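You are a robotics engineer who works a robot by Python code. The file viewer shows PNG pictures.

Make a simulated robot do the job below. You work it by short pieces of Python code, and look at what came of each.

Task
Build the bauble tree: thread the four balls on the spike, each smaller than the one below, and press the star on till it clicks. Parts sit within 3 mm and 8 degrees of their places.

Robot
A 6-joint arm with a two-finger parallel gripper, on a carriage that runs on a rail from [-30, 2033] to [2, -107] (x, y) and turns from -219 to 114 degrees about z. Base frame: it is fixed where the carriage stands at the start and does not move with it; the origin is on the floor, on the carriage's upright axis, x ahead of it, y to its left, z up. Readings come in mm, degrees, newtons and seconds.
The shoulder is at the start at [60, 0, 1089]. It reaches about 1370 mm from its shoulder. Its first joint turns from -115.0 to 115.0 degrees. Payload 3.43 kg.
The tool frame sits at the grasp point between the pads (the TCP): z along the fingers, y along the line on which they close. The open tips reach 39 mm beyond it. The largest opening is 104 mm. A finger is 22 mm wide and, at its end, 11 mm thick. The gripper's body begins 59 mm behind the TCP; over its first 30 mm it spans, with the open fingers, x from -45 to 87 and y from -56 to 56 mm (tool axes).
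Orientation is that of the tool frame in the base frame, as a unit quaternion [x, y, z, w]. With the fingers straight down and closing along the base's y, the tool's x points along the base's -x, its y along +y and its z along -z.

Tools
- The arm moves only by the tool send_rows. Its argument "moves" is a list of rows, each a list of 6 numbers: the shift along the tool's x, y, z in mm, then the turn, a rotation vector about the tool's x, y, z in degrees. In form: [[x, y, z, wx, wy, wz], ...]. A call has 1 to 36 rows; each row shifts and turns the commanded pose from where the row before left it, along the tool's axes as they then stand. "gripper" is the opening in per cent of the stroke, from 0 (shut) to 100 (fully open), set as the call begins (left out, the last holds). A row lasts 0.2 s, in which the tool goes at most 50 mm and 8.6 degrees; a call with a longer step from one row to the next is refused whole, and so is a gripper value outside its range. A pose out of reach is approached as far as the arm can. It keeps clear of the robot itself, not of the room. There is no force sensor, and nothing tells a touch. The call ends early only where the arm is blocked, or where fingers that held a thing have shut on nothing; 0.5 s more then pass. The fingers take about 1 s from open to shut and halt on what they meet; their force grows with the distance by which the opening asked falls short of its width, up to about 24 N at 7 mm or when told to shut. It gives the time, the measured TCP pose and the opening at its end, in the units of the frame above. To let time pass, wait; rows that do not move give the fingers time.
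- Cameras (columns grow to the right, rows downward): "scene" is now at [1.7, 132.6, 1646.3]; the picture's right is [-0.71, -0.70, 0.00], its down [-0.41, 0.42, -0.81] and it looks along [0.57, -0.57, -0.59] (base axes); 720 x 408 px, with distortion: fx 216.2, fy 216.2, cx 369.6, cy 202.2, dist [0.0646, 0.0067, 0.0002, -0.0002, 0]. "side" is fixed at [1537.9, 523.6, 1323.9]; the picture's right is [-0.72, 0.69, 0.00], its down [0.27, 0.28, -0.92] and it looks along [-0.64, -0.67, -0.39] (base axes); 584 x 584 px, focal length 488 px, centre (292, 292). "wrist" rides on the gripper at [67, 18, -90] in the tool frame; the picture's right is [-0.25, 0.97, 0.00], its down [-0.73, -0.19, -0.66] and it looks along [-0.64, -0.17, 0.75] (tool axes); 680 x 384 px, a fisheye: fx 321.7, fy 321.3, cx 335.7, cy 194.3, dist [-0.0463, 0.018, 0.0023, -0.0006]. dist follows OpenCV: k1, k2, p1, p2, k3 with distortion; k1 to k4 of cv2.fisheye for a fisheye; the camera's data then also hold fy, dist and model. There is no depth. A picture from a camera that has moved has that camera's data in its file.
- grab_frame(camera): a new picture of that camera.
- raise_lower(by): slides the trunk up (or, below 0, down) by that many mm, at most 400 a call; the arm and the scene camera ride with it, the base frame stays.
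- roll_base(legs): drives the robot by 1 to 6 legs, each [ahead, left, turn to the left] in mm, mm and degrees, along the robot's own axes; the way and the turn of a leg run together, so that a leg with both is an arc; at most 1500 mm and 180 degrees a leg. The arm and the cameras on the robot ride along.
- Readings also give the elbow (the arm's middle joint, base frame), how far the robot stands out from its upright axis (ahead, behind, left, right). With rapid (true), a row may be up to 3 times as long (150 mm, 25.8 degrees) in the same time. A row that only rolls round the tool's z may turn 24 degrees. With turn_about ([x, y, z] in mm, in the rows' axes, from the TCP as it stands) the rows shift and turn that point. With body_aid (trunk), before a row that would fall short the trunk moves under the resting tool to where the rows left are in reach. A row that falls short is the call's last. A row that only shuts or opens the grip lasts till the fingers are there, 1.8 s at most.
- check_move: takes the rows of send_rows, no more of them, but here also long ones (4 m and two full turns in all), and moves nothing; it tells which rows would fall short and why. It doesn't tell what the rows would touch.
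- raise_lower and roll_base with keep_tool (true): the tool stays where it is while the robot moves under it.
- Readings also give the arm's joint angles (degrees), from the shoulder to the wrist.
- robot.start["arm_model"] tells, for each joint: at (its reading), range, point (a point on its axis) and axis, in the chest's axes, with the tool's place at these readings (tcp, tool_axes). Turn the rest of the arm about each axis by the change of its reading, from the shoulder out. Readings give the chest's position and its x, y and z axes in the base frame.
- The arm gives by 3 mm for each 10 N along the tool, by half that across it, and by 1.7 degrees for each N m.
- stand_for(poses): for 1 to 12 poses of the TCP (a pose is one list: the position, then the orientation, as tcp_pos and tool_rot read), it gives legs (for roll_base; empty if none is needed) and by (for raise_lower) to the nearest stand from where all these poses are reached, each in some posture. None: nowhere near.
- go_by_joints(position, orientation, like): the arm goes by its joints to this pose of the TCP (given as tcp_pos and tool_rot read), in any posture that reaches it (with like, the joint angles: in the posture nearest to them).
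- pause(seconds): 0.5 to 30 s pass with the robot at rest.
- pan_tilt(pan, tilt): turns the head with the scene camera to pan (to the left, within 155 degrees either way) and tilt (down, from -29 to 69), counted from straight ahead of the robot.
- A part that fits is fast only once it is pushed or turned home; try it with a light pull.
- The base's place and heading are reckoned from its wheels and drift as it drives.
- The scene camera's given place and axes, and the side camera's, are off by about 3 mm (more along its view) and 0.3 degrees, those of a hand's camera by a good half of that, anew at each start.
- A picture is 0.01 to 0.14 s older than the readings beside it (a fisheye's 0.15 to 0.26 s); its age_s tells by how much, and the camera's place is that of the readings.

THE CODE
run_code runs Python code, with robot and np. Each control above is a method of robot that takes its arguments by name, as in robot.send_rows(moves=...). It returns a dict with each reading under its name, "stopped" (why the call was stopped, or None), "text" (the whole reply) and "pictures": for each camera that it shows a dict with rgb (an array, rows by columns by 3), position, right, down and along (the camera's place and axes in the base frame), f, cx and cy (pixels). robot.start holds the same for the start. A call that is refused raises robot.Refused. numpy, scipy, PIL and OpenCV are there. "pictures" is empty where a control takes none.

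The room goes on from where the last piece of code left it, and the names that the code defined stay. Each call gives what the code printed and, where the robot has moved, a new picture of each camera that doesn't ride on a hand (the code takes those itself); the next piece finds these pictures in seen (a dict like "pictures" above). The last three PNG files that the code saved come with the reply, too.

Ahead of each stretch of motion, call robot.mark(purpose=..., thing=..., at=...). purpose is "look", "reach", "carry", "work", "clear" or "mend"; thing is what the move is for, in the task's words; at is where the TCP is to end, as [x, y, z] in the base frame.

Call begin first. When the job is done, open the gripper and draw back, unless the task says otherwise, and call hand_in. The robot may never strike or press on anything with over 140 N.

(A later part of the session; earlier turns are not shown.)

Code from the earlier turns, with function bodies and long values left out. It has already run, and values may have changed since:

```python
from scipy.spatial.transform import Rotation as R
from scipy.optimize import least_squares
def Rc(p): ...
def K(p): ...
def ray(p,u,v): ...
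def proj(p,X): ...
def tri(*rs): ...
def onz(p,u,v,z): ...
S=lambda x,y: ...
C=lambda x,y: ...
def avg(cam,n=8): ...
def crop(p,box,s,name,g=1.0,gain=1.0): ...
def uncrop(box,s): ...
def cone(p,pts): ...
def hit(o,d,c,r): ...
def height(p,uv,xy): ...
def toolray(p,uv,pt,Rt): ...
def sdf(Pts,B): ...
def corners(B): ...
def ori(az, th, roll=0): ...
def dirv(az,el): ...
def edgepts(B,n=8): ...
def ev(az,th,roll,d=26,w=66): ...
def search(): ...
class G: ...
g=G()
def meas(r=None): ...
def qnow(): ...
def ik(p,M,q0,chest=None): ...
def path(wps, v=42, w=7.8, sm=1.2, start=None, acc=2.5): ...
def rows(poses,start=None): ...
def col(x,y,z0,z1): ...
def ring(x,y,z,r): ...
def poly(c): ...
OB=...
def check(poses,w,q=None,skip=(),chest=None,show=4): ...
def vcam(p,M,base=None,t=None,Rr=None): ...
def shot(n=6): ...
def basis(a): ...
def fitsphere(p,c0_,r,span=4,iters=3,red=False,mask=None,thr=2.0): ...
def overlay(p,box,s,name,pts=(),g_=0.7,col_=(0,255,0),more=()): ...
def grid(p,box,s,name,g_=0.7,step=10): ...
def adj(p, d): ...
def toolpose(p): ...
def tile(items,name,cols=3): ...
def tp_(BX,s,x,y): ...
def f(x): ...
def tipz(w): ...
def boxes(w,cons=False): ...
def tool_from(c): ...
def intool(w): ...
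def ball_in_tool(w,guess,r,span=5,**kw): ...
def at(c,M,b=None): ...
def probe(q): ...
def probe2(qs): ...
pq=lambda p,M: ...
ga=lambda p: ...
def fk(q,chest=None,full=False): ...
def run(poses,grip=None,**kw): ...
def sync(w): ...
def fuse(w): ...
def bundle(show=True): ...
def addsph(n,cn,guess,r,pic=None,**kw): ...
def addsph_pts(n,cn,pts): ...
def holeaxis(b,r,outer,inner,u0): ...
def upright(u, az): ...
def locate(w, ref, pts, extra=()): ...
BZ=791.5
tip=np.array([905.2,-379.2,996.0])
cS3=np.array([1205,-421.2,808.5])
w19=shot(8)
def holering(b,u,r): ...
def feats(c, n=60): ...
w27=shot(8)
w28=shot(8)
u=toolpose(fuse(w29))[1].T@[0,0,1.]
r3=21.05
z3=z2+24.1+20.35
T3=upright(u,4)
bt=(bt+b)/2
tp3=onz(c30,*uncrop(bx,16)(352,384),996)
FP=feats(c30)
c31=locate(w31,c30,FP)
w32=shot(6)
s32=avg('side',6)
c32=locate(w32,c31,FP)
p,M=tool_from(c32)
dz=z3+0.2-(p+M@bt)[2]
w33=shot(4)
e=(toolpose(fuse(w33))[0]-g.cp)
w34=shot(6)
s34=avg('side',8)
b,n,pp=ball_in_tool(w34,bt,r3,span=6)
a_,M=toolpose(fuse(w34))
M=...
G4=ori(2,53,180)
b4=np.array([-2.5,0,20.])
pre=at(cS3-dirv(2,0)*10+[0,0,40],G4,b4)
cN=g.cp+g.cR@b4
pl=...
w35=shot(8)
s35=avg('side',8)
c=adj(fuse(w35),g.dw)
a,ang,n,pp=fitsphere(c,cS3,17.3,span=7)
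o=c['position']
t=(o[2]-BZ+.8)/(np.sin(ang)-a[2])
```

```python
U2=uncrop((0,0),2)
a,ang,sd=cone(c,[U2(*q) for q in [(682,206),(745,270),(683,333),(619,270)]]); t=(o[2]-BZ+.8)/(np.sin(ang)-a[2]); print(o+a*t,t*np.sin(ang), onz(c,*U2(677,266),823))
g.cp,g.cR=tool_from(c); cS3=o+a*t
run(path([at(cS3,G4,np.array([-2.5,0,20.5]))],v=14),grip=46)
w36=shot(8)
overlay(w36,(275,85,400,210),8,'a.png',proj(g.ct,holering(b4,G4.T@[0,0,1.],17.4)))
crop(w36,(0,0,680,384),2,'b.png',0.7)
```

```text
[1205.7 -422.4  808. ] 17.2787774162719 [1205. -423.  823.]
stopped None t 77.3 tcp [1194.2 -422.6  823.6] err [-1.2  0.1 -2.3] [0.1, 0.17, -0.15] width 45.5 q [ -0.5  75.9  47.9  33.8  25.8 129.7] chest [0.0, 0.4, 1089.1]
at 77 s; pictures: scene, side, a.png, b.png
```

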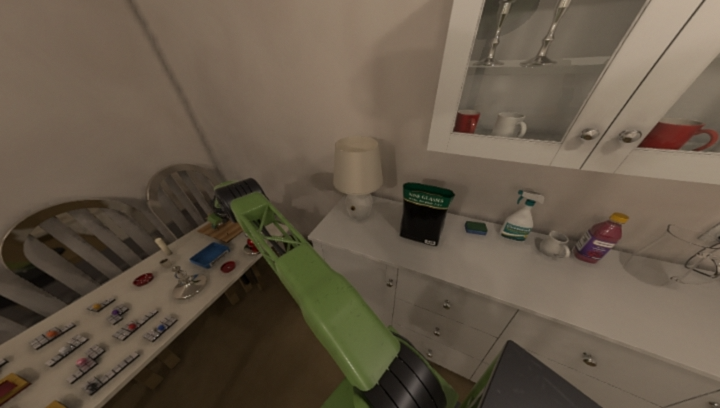

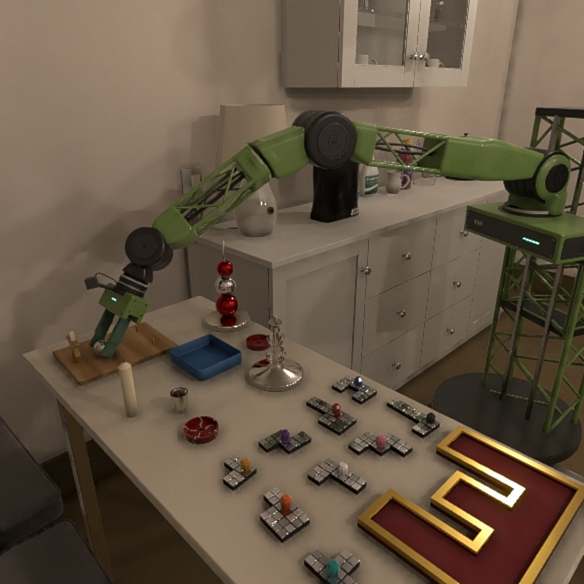

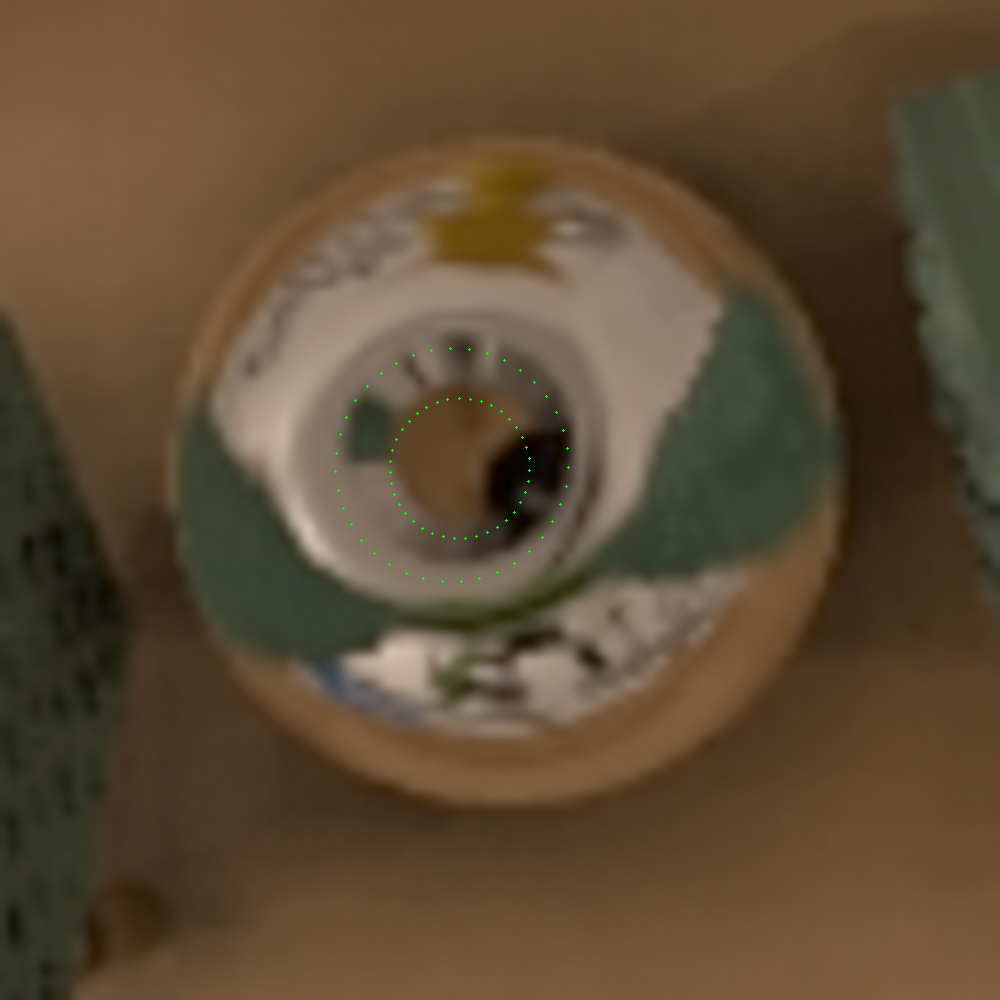

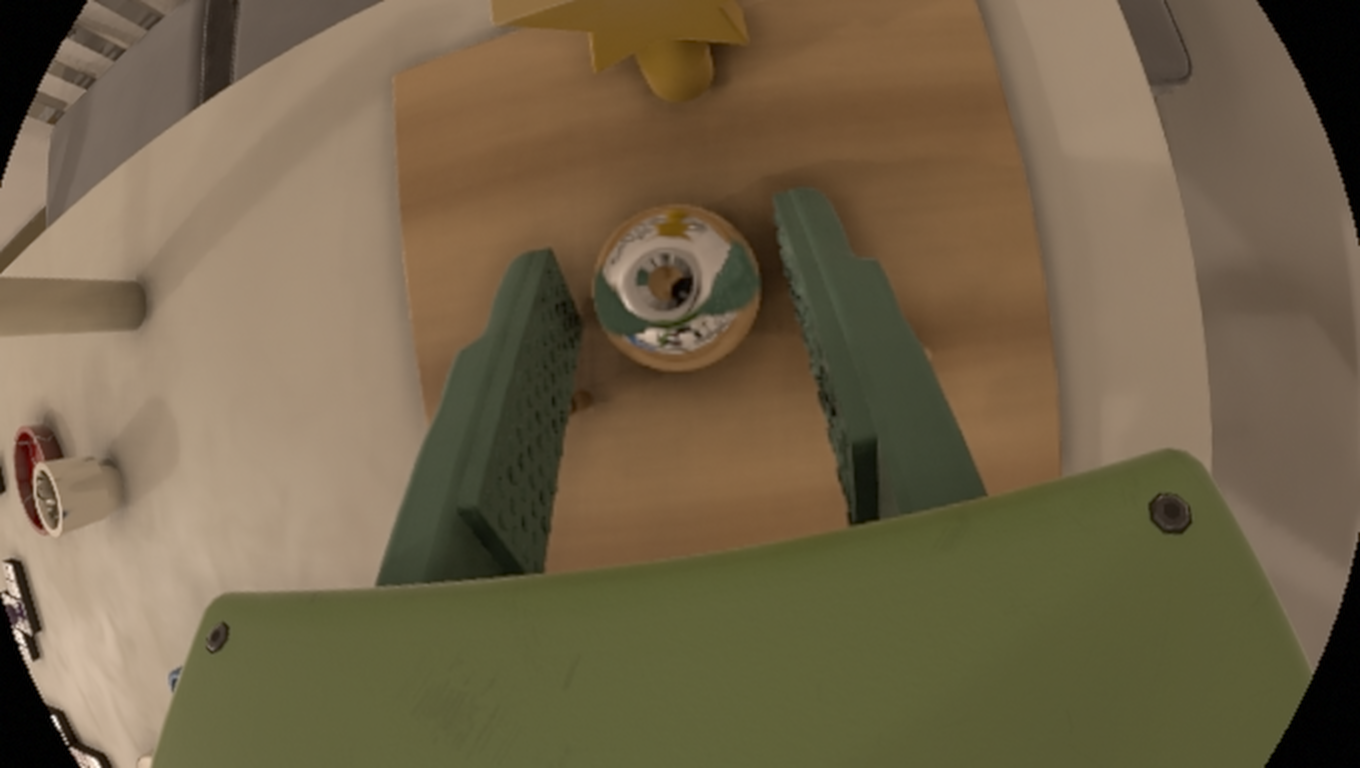

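```python
U=uncrop((275,85),8)
a,ang,sd=cone(g.ct,[U(*q) for q in [(510,135),(842,470),(510,808),(170,470)]]); b=g.ct['position']+a*17.2/np.sin(ang); print(b)
run([(g.cp,g.cR)],grip=29)
w37=shot(8); r4=g.r['width']/2+.05; assert 15<r4<19
bt,n,pp=ball_in_tool(w37,b,r4,span=3); print(bt,n)
u=toolpose(fuse(w37))[1].T@[0,0,1.]
z3=924.7; z4=z3+20.35+np.sqrt(r4**2-5.3**2)
sync(w37); cN=g.cp+g.cR@bt; T4=upright(u,4)
cA=tip+[0,0,r4+9]+dirv(-6,0)*30
pl=path([at(cN+[0,0,70],g.cR),at([1130,-410,975],g.cR),at(cA+[50,-6,8],T4),at(cA,T4)],v=40,w=7,sm=1.4,acc=4)
check(pl,35,skip=('S3',),show=3)
robot.mark(purpose='carry',thing='smallest ball',at=[float(x) for x in at([*tip[:2],z4],T4)[0]])
run(pl)
w38=shot(8); s38=avg('side',10); print(toolpose(w38)[0]-g.cp)
b,n,pp=ball_in_tool(w38,bt,r4,span=3); print(b,bt,n)
c=adj(fuse(w38),g.dw); SP=col(*tip[:2],945,tip[2])
overlay(w38,(255,80,425,280),6,'a.png',pp,more=[(proj(g.ct,holering(b,u,r4)),(255,0,0)),(proj(c,SP),(0,0,255))])
crop(s38,(170,190,290,340),6,'b.png',0.7)
v=proj(c,tip).astype(int); bx=tuple(map(int,(v[0]-22,v[1]-27,v[0]+38,v[1]+28))); print(bx); crop(w38,bx,16,'c.png',0.8,gain=1.2)
```

```text
[-1.2  0.4 19.5]
stopped None t 77.8 tcp [1194.1 -422.4  823.7] err [-1.3  0.3 -2.2] [0.1, 0.17, -0.15] width 33.5 q [ -0.5  75.9  47.9  33.8  25.8 129.7] chest [-0.2, 0.4, 1089.1]
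[ 0.3  0.4 16.1] 165
0 [1194.6 -422.3  828.5] [ -0.4  75.6  48.   33.8  26.  129.7] 
3 [1184.3 -420.6  899.6] [ -0.3  70.3  52.1  32.6  27.  131. ] 
6 [1109.8 -408.6  987.5] [  0.6  58.9  69.2  40.9  23.  121.1] 
9 [1001.  -392.9 1031.3] [ 2.6 49.1 87.7 60.  19.3 98.2] 
12 [ 929.4 -383.6 1035.1] [ 4.1 44.8 98.3 77.3 18.1 78.4] 
13 [ 924.5 -383.  1034.4] [ 4.2 44.5 99.  78.7 18.1 76.9] 
n 14 max joint step 8.2 {'spike': (27, 13, 'hand'), 'star': (8, 1, 'hand'), 'board': (46, 0, 'hand'), 'pins': (9, 0, 'hand'), 'table': (21, 0)}
stopped None t 81.1 tcp [ 923.9 -383.7 1032.6] err [-0.6 -0.7 -1.8] [-0.1, -0.04, 0.01] width 33.5 q [ 4.4 44.7 99.  79.1 18.2 76.3] chest [-0.2, 0.5, 1089.1]
[ 0.2 -1.1 -2.4]
[-0.6 -0.1 17.6] [ 0.3  0.4 16.1] 119
(322, 184, 382, 239)
at 81 s; pictures: scene, side, a.png, b.png, c.png
```

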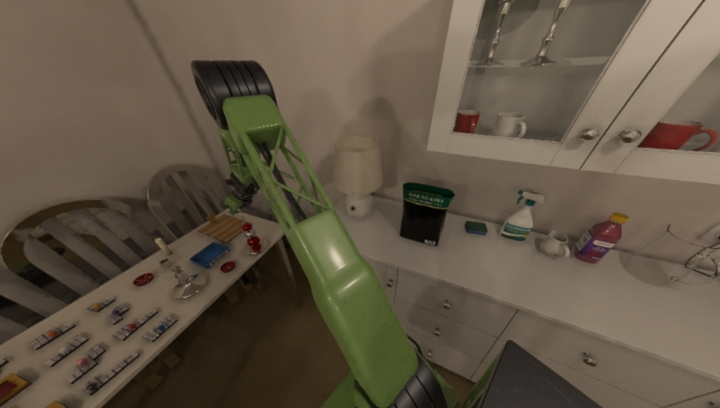

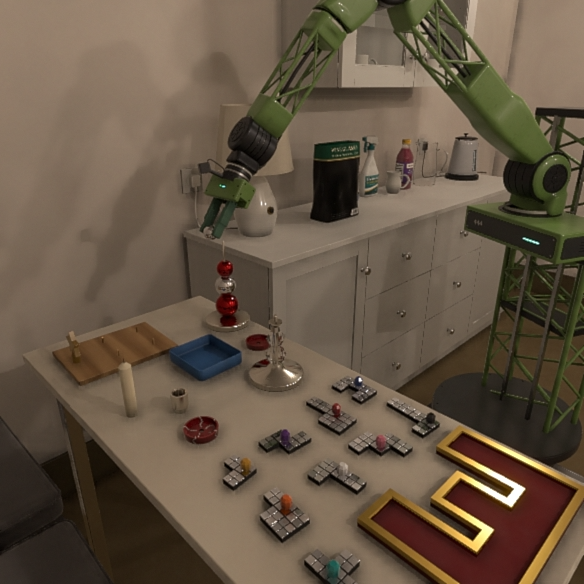

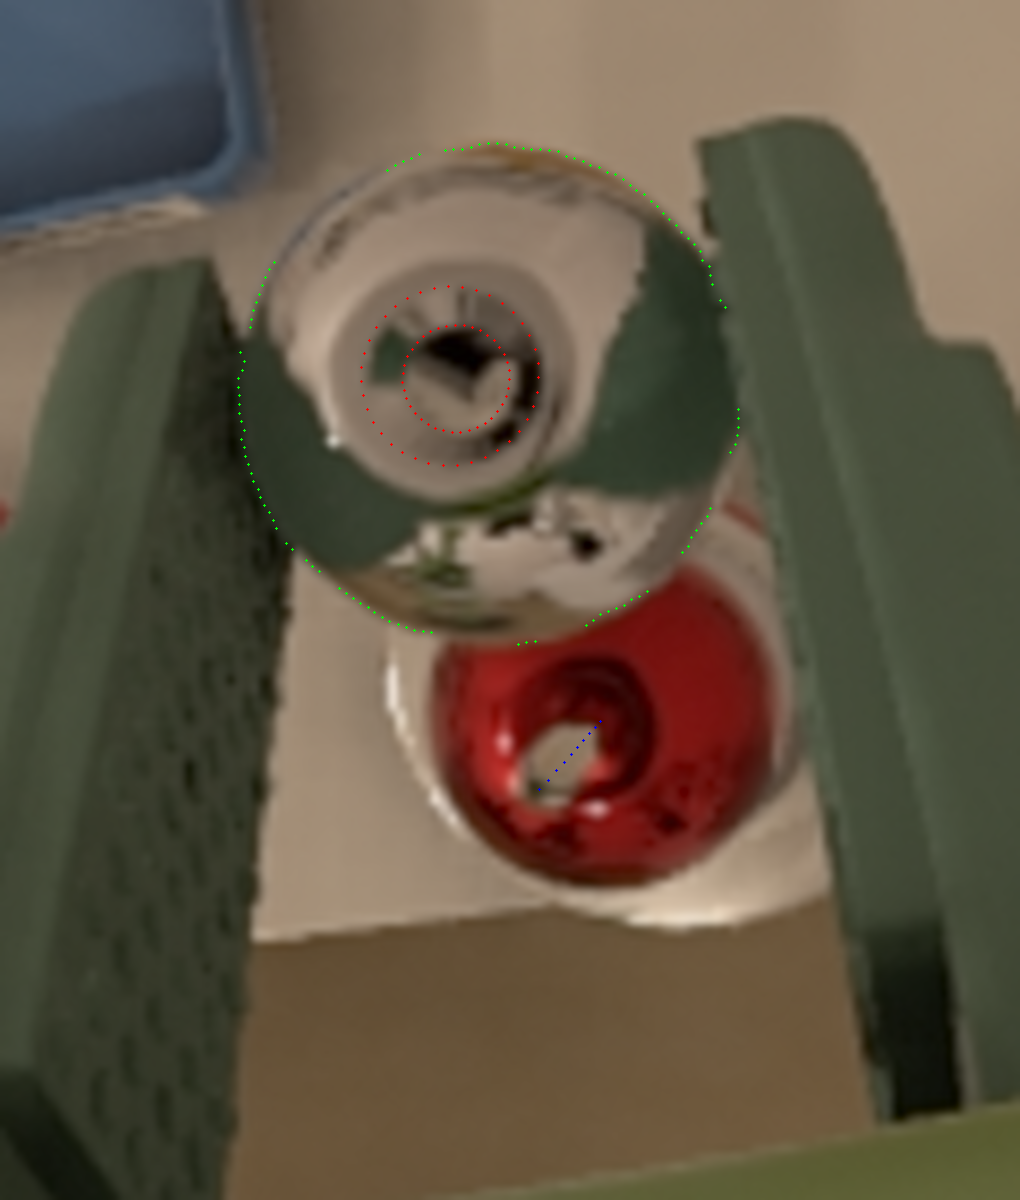

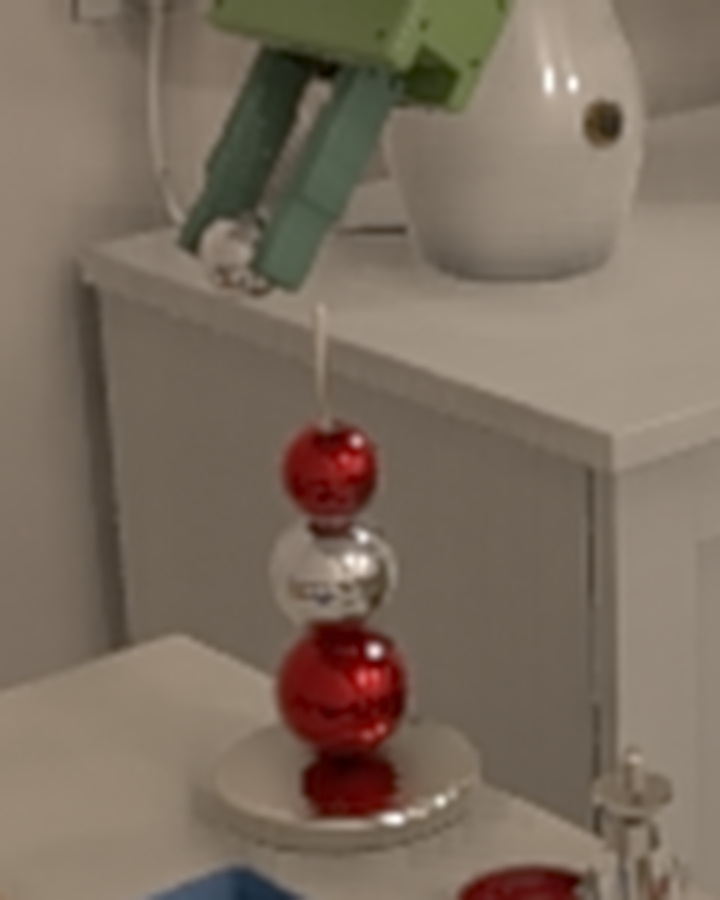

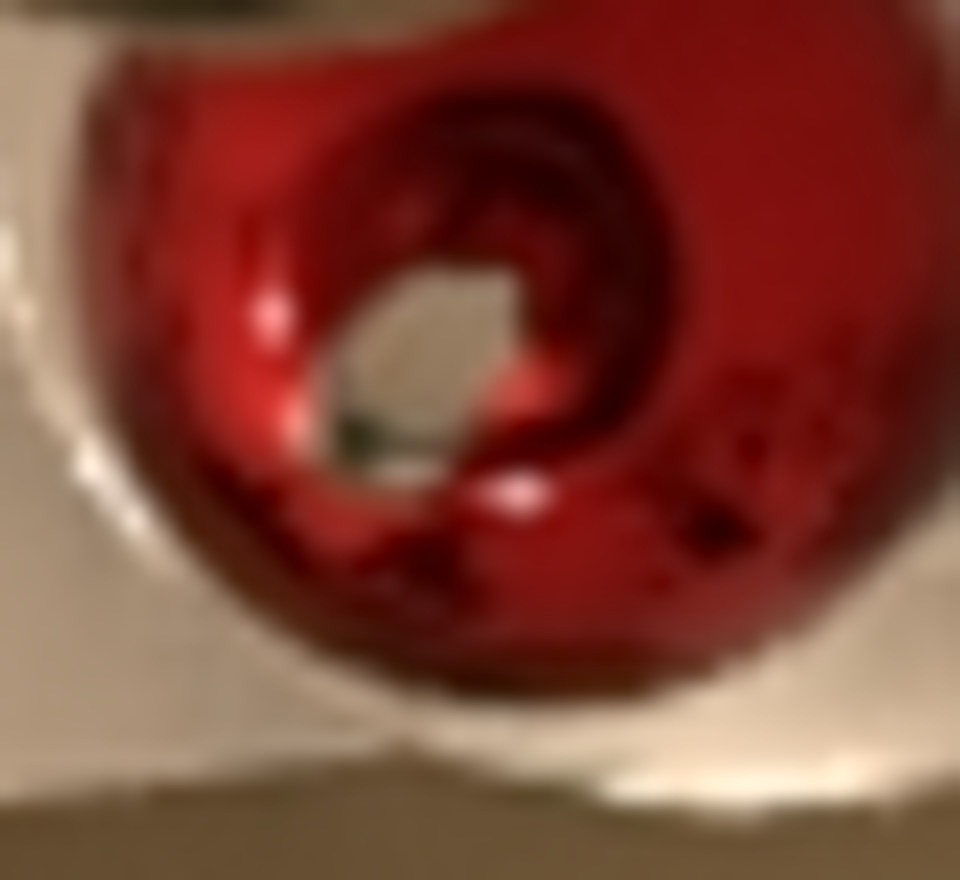

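```python
r4=17.0; o=g.ct['position']; bt=o+((bt+b)/2-o)*17/16.8; print(bt); c38=c
tp4=onz(c38,*uncrop(bx,16)(374,432),996); print(tp4)
FP=feats(c38); print(len(FP))
g.cp,g.cR=tool_from(c38)
run(path([at(tp4+[3,-0.5,r4+5],T4),at(tp4+[0,0,r4+2],T4)],v=11))
w39=shot(6); s39=avg('side',8)
c39=locate(w39,c38,FP); p,M=tool_from(c39); print('ball-tip',p+M@bt-tp4,(M@u).round(3).tolist())
overlay(w39,(255,80,425,280),5,'a.png',proj(c39,col(*tp4[:2],945,996)),more=[(proj(g.ct,bt-np.arange(17,70,5)[:,None]*u),(255,255,0)),(proj(c39,ring(*tp4[:2],793,54)),(0,0,255))])
overlay(s39,(195,205,255,265),12,'b.png',proj(g.cs['s'],col(*tip[:2],900,1060)))
```

```text
[-0.9 -0.  18.1]
[ 904.9 -379.8  996. ]
60
stopped None t 82.7 tcp [ 894.7 -380.3 1031. ] err [-0.1  0.3  0.9] [0.0, 0.07, 0.05] width 33.5 q [  5.   43.2 103.2  86.9  18.2  67.5] chest [-0.2, 0.4, 1089.1]
locate 59 [-0.05, 0.53, -0.59, 0.03, 0.06, 0.03] rms px 0.37
ball-tip [-0.2  0.7 20.2] [0.0, 0.0, 1.0]
at 83 s; pictures: scene, side, a.png, b.png
```

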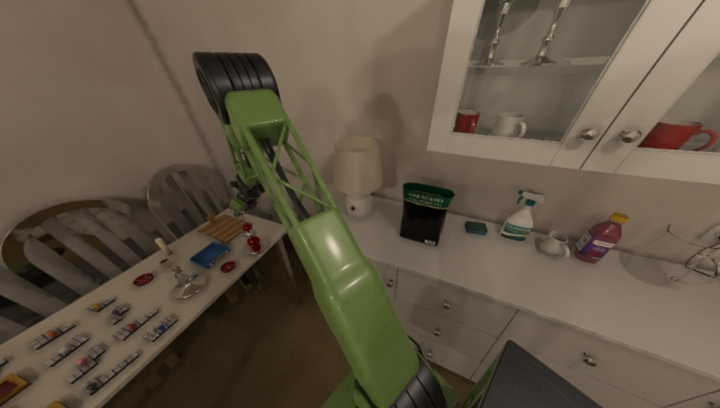

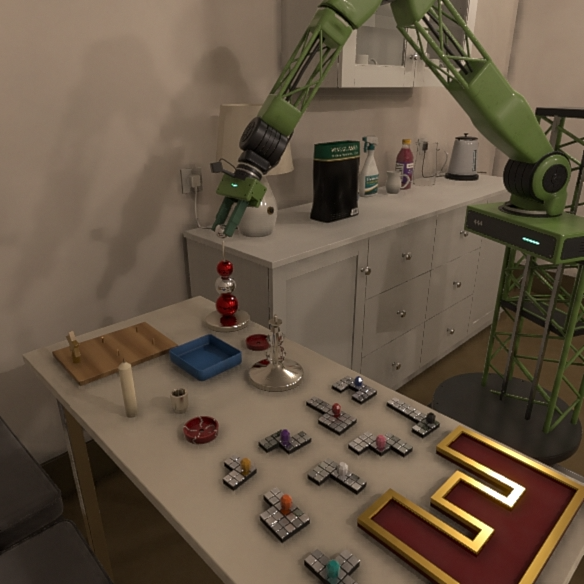

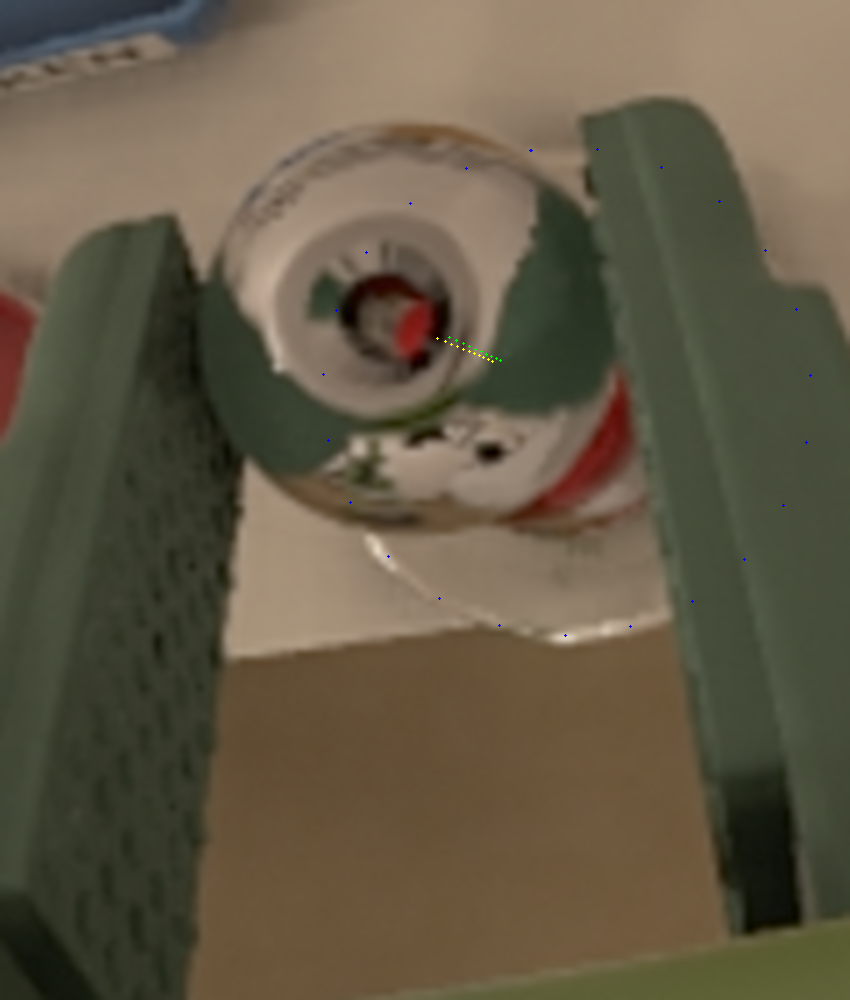

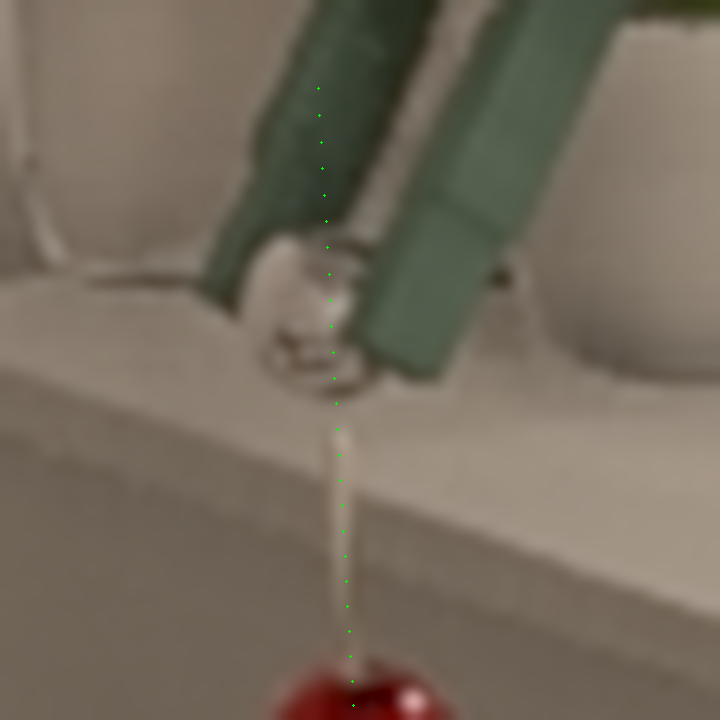

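```python
g.cp,g.cR=p,M; z4=z3+20.3+16.15
robot.mark(purpose='work',thing='smallest ball (thread it on the spike)',at=[float(x) for x in at([*tip[:2],z4],T4)[0]])
run(path([(g.cp+[0.1,-0.4,-3],g.cR),(g.cp+[0.1,-0.4,-22],g.cR)],v=6))
w40=shot(6)
c40=locate(w40,c39,FP); p,M=tool_from(c40); print('ball-tip',p+M@bt-tp4)
b=ball_in_tool(w40,bt,r4,span=3)[0]; print(b,bt)
assert abs(p[2]-g.cp[2])<2.5 and np.linalg.norm(b-bt)<4
g.cp,g.cR=p,M; dz=z4+0.2-(p+M@bt)[2]; print(dz)
run(path([(g.cp+[0,0,dz],g.cR)],v=10))
w41=shot(4); e=(toolpose(fuse(w41))[0]-g.cp); print(e); assert abs(e[2])<5
robot.mark(purpose='clear',thing='smallest ball',at=[float(x) for x in g.cp])
run([(g.cp,g.cR)],grip=52)
w42=shot(6); s42=avg('side',10)
b,n,pp=ball_in_tool(w42,bt,r4,span=5); a_,M=toolpose(fuse(w42)); print(b,n,a_+M@b)
overlay(w42,(0,0,680,384),2,'a.png',pp)
crop(s42,(175,215,315,345),7,'b.png',0.7)
```

```text
stopped None t 84.5 tcp [ 894.3 -381.8 1009.8] err [-0.4 -1.5  0.5] [0.03, -0.06, -0.01] width 33.5 q [  5.1  44.6 103.6  92.3  18.3  61.8] chest [-0.2, 0.5, 1089.1]
locate 59 [-0.26, 0.24, -0.07, -0.01, -0.01, -0.08] rms px 0.13
ball-tip [-0.9 -0.5 -1.7]
[-2.  -0.6 19.8] [-0.9 -0.  18.1]
-32.94187121665243
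stopped None t 85.9 tcp [ 894.3 -380.5  977.4] err [0.4 0.6 1. ] [-0.03, -0.03, -0.04] width 33.5 q [  5.1  46.8 104.  100.2  18.6  53.5] chest [-0.2, 0.4, 1089.1]
[ 0.4 -0.1  1.1]
stopped None t 86.4 tcp [ 894.3 -380.5  977.3] err [0.4 0.6 0.9] [-0.03, -0.03, -0.04] width 52.1 q [  5.1  46.8 104.  100.2  18.6  53.5] chest [-0.2, 0.4, 1089.1]
[-2.8  0.1 20.7] 133 [ 904.4 -380.5  959.2]
at 86 s; pictures: scene, side, a.png, b.png
```

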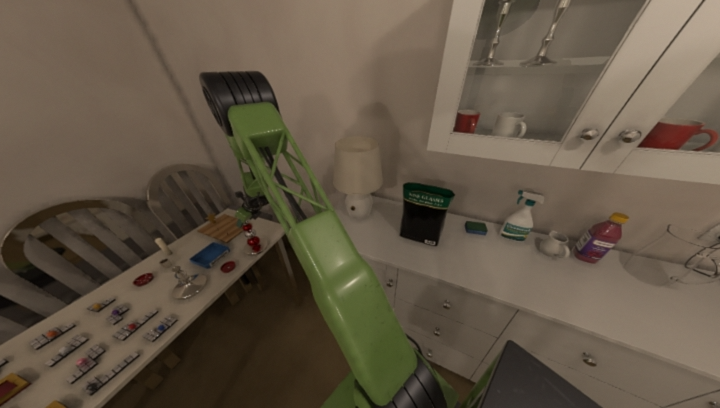

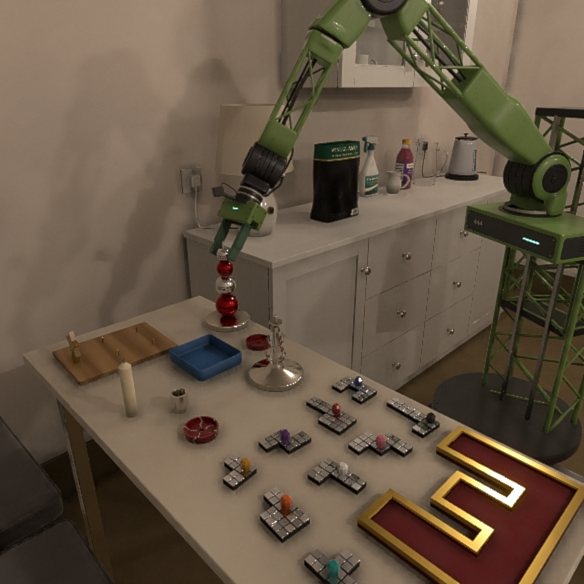

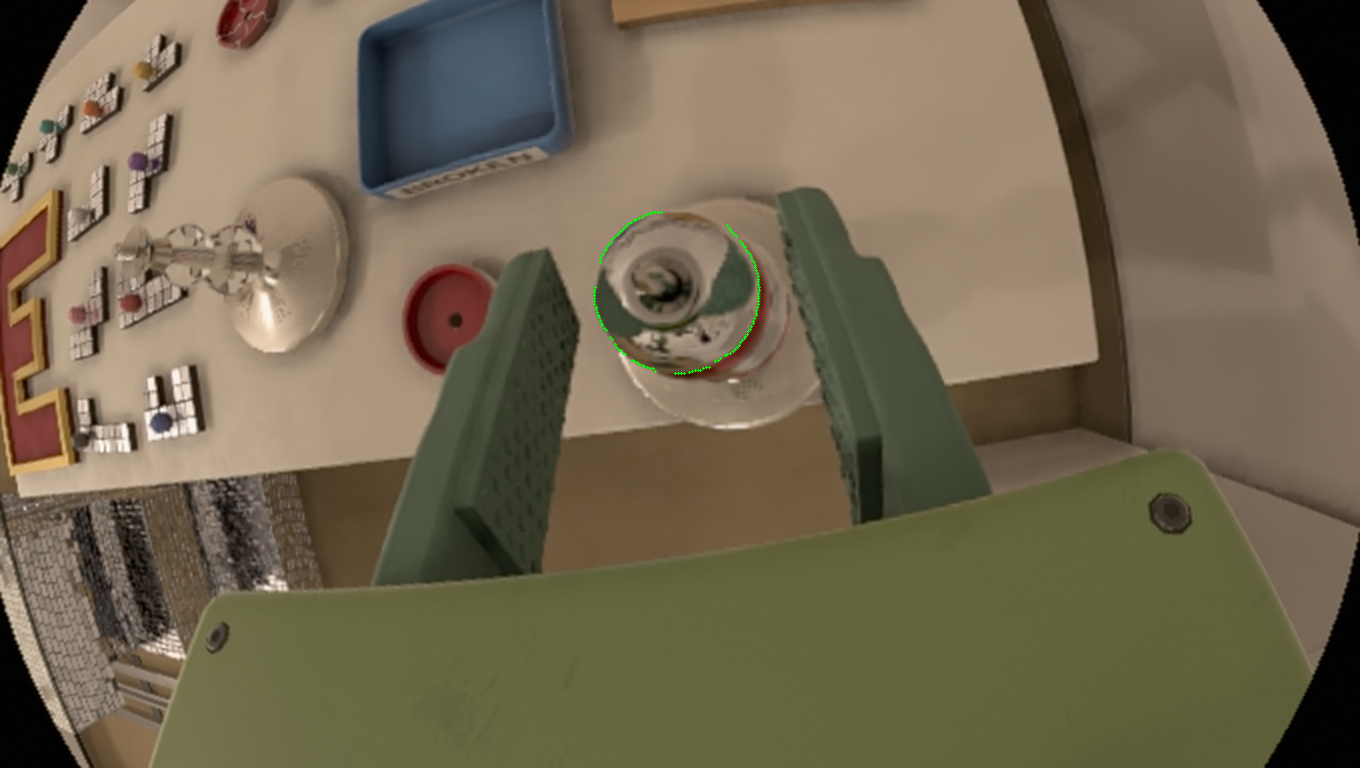

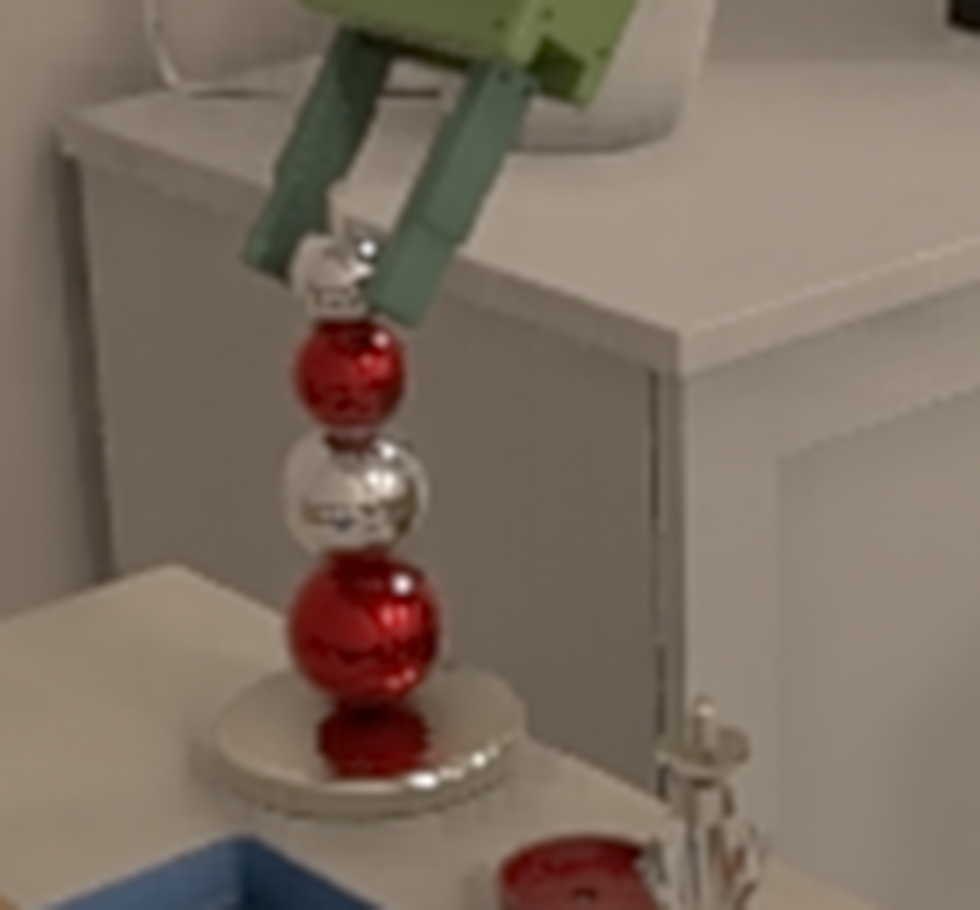

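```python
crop(w28,(110,0,240,95),9,'a.png',0.6)
crop(w35,(265,0,395,75),9,'b.png',0.6)
crop(w27,(165,25,270,100),10,'c.png',0.6)
```

```text
at 86 s; pictures: a.png, b.png, c.png
```

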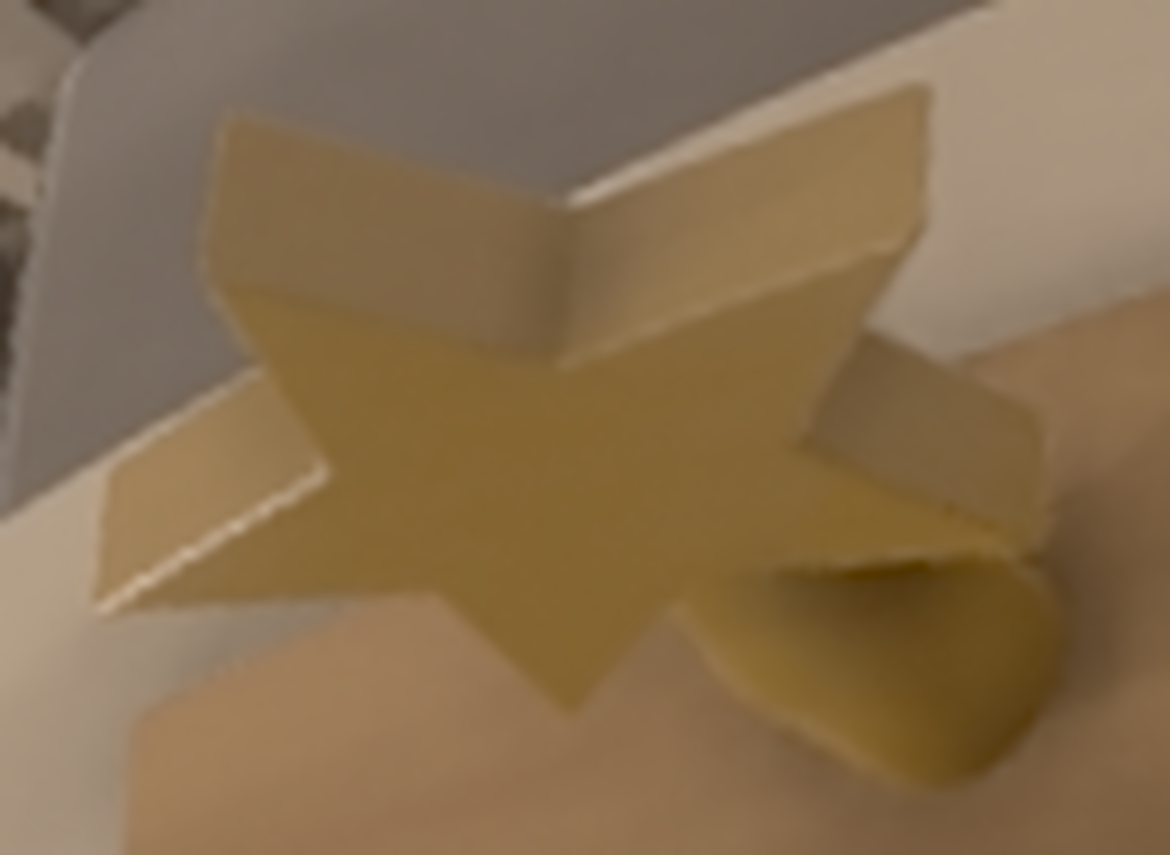

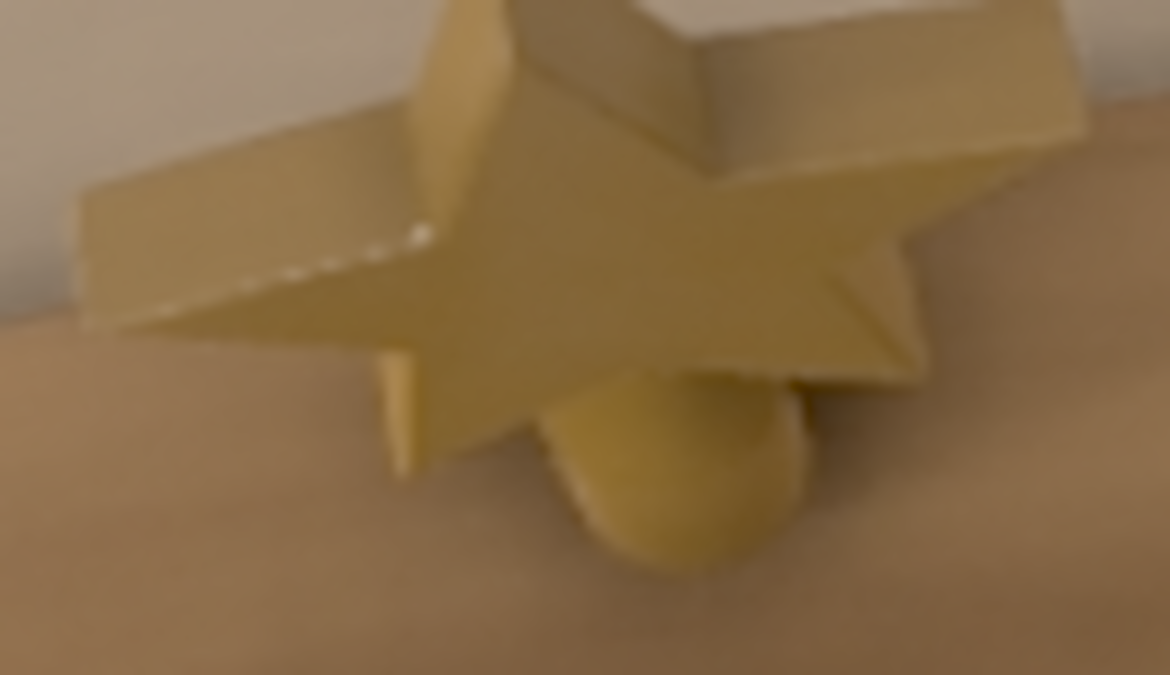

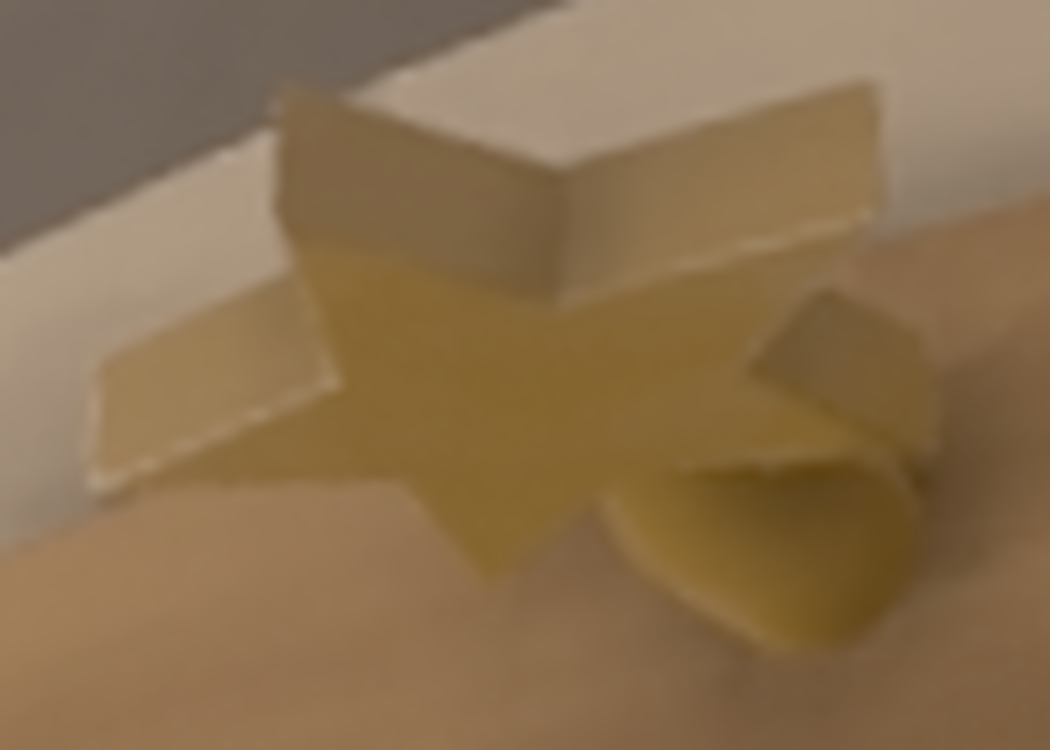

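```python
def starpt(k,f,sh):
    # k: 0 top, 2 left, 4 lower left, 6 lower right, 8 right; odd = inner corners. f: -1 near face, +1 far face
    r=sh[0] if k%2==0 else sh[1]; a=np.radians(36*k); return np.array([f*sh[2]/2,r*np.sin(a),r*np.cos(a)])
SV=[(w28,uncrop((110,0),9),{(0,-1):(200,275),(0,1):(226,110),(2,-1):(95,615),(2,1):(108,460),(4,-1):(571,720),(8,-1):(926,228),(8,1):(930,82),(6,-1):(1045,552),(6,1):(1040,410),(1,-1):(328,468),(9,-1):(560,366),(3,-1):(436,596),(7,-1):(797,438)}),
(w35,uncrop((265,0),9),{(2,-1):(82,332),(2,1):(76,196),(4,-1):(408,480),(8,-1):(1092,135),(6,-1):(930,382),(0,-1):(515,50),(1,-1):(428,236),(9,-1):(714,182)}),
(w27,uncrop((165,25),10),{(0,-1):(277,222),(0,1):(284,84),(2,-1):(88,492),(2,1):(98,366),(4,-1):(496,590),(8,-1):(884,212),(8,1):(879,76),(1,-1):(338,382),(9,-1):(556,302)}),
(w19,uncrop((490,20),5),{(2,-1):(575,143),(2,1):(606,129),(0,-1):(782,220),(0,1):(812,206),(8,-1):(832,494),(8,1):(857,468),(4,-1):(529,338),(6,-1):(667,526)})]
cs_=[adj(fuse(w),g.dw) for w,_,_ in SV]
def f(x):
    Q=R.from_rotvec(x[3:6],degrees=True).as_matrix();o=[x[3:5]/.3,(x[9:].reshape(-1,6)/[.8,.8,.8,.13,.13,.13]).ravel()]
    for i,(w,U,D) in enumerate(SV):
        c=adj(cs_[i],x[9+6*i:15+6*i]); o.append(((proj(c,[x[:3]+Q@starpt(*k,x[6:9]) for k in D])-[U(*q) for q in D.values()])/.6).ravel())
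    return np.concatenate(o)
s=least_squares(f,np.r_[1258,-433,835,0,0,0,27,12,10,np.zeros(24)]); print(s.x[:9].round(2).tolist(),s.fun.std().round(2))
cSt=s.x[:3]; yawSt=s.x[5]; SH=s.x[6:9]
c=adj(cs_[1],s.x[15:21]); U=SV[1][1]
for q in [(690,578),(815,460),(590,520)]: X=onz(c,*U(*q),793); print(X,np.linalg.norm(X[:2]-cSt[:2]))
def starwire(sh,rs=7.5,h0=-44,h1=-22):
    P_=[np.linspace(starpt(k,f,sh),starpt(k+1,f,sh),8) for k in range(10) for f in(-1,1)]
    return np.concatenate(P_+[ring(0,0,h0,rs),ring(0,0,h1,rs)])
H=cSt[2]-BZ; Q=R.from_rotvec(s.x[3:6],degrees=True).as_matrix()
overlay(w19,(580,35,670,140),9,'a.png',proj(adj(cs_[3],s.x[27:33]),cSt+starwire(SH,h0=-H)@Q.T))
overlay(w35,(265,0,395,75),9,'b.png',proj(c,cSt+starwire(SH,h0=-H)@Q.T))
```

```text
[1258.68, -430.87, 835.17, -0.09, 0.01, -1.39, 28.14, 12.69, 8.99] 0.61
[1250.5 -429.2  793. ] 8.346347278390612
[1257.4 -439.1  793. ] 8.3435425770178
[1256.3 -423.2  793. ] 8.003277296024045
at 86 s; pictures: a.png, b.png
```

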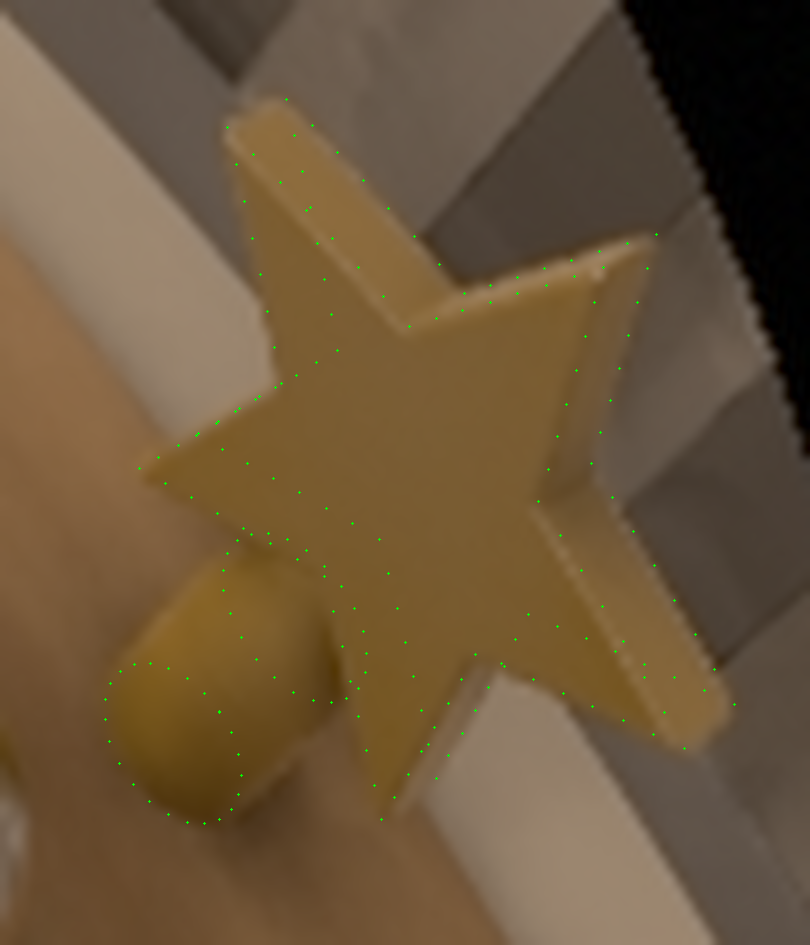

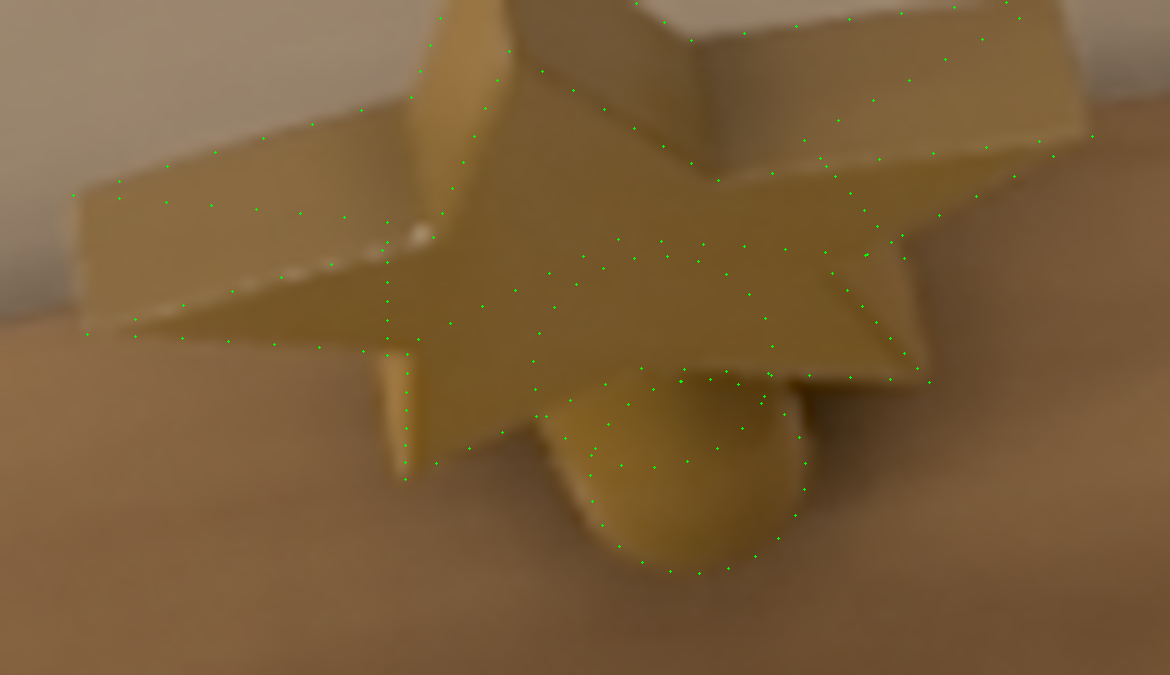

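```python
z4=960.5; OB['S3']=(np.array([[*tip[:2],z4]]),17); OB['R2']=(np.array([[*tip[:2],z3]]),21)
OB['star']=(cSt+starwire(SH,h0=-H)@Q.T,0)
sync(w42); G5=ori(yawSt,43,180); b5=np.array([0,0,18.]); gS=cSt+[0,0,SH[0]*np.cos(np.radians(72))]
pre=at(gS-dirv(0,0)*14+[0,0,36],G5,b5); cN=g.cp+g.cR@b5
pl=path([at(cN+[0,0,45],g.cR,b5),at([925,-382,1038],ori(4,52,180),b5),at([1060,-400,1020],ori(3,48,180),b5),at([1215,-428,945],G5,b5),pre],v=42,w=7,sm=1.5)
q=check(pl,66,show=3)
check(path([at(gS,G5,b5)],start=pre,v=12),66,q,show=0)
print(robot.check_move(moves=rows(pl+[at(gS,G5,b5)]))['text'])
```

```text
0 [ 895.  -381.1  985.2] [  5.1  46.3 103.8  98.2  18.5  55.6] 
3 [ 944.7 -386.9 1045.2] [ 4.  45.  96.7 79.8 18.6 76.5] 
6 [1059.8 -403.  1025.2] [ 2.  52.9 80.8 68.9 19.  91.8] 
9 [1166.5 -421.4  973.6] [  0.3  63.4  62.7  57.6  18.7 107.9] 
12 [1228.1 -430.2  899.4] [ -0.6  73.4  47.4  47.3  20.2 120.4] 
13 [1231.5 -430.6  892.1] [ -0.6  74.3  46.2  46.6  20.4 121.2] 
n 14 max joint step 8.5 {'spike': (29, 0, 'hand'), 'S1': (54, 0, 'hand'), 'R2': (22, 0, 'hand'), 'S3': (15, 0, 'hand'), 'star': (20, 13, 'hand')}
5 [1245.5 -430.6  856.1] [ -0.9  78.2  40.8  43.5  21.3 124.6] 
n 6 max joint step 1.5 {'spike': (31, 5, 'arm'), 'S3': (48, 5, 'arm'), 'star': (6, 2, 'hand'), 'board': (43, 5, 'hand'), 'pins': (56, 5, 'hand'), 'table': (47, 5)}
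every row is in reach
at 86 s; pictures: scene, side
```

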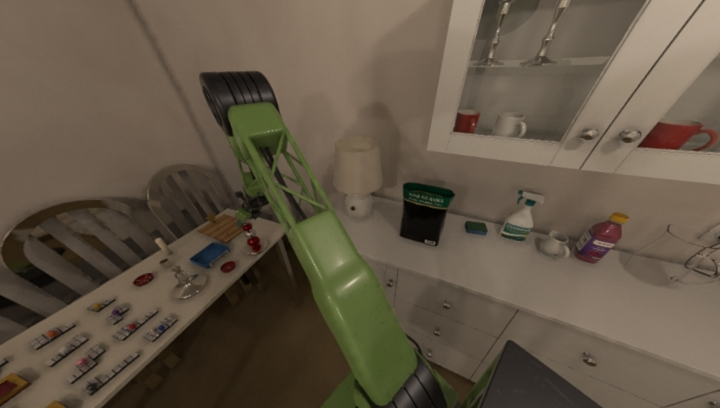

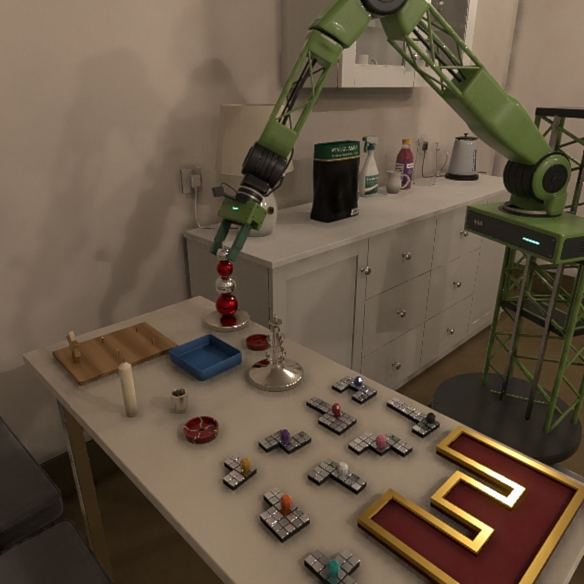

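```python
robot.mark(purpose='reach',thing='star',at=[float(x) for x in at(gS,G5,b5)[0]])
run(pl,grip=67)
w43=shot(8); s43=avg('side',16); print(toolpose(w43)[0]-g.cp)
c=adj(fuse(w43),g.dw); WIRE=starwire(SH,7.7,-H)
overlay(w43,(275,85,415,205),8,'a.png',proj(c,cSt+WIRE@Q.T))
crop(s43,(195,225,265,340),9,'b.png',0.7)
```

```text
stopped None t 89.7 tcp [1230.4 -430.8  890.2] err [-1.1 -0.2 -1.9] [0.23, -0.14, -0.01] width 67.2 q [ -0.6  74.2  46.7  47.5  20.1 120.4] chest [-0.2, 0.5, 1089.1]
[ 0.4  0.4 -1.9]
at 90 s; pictures: scene, side, a.png, b.png
```

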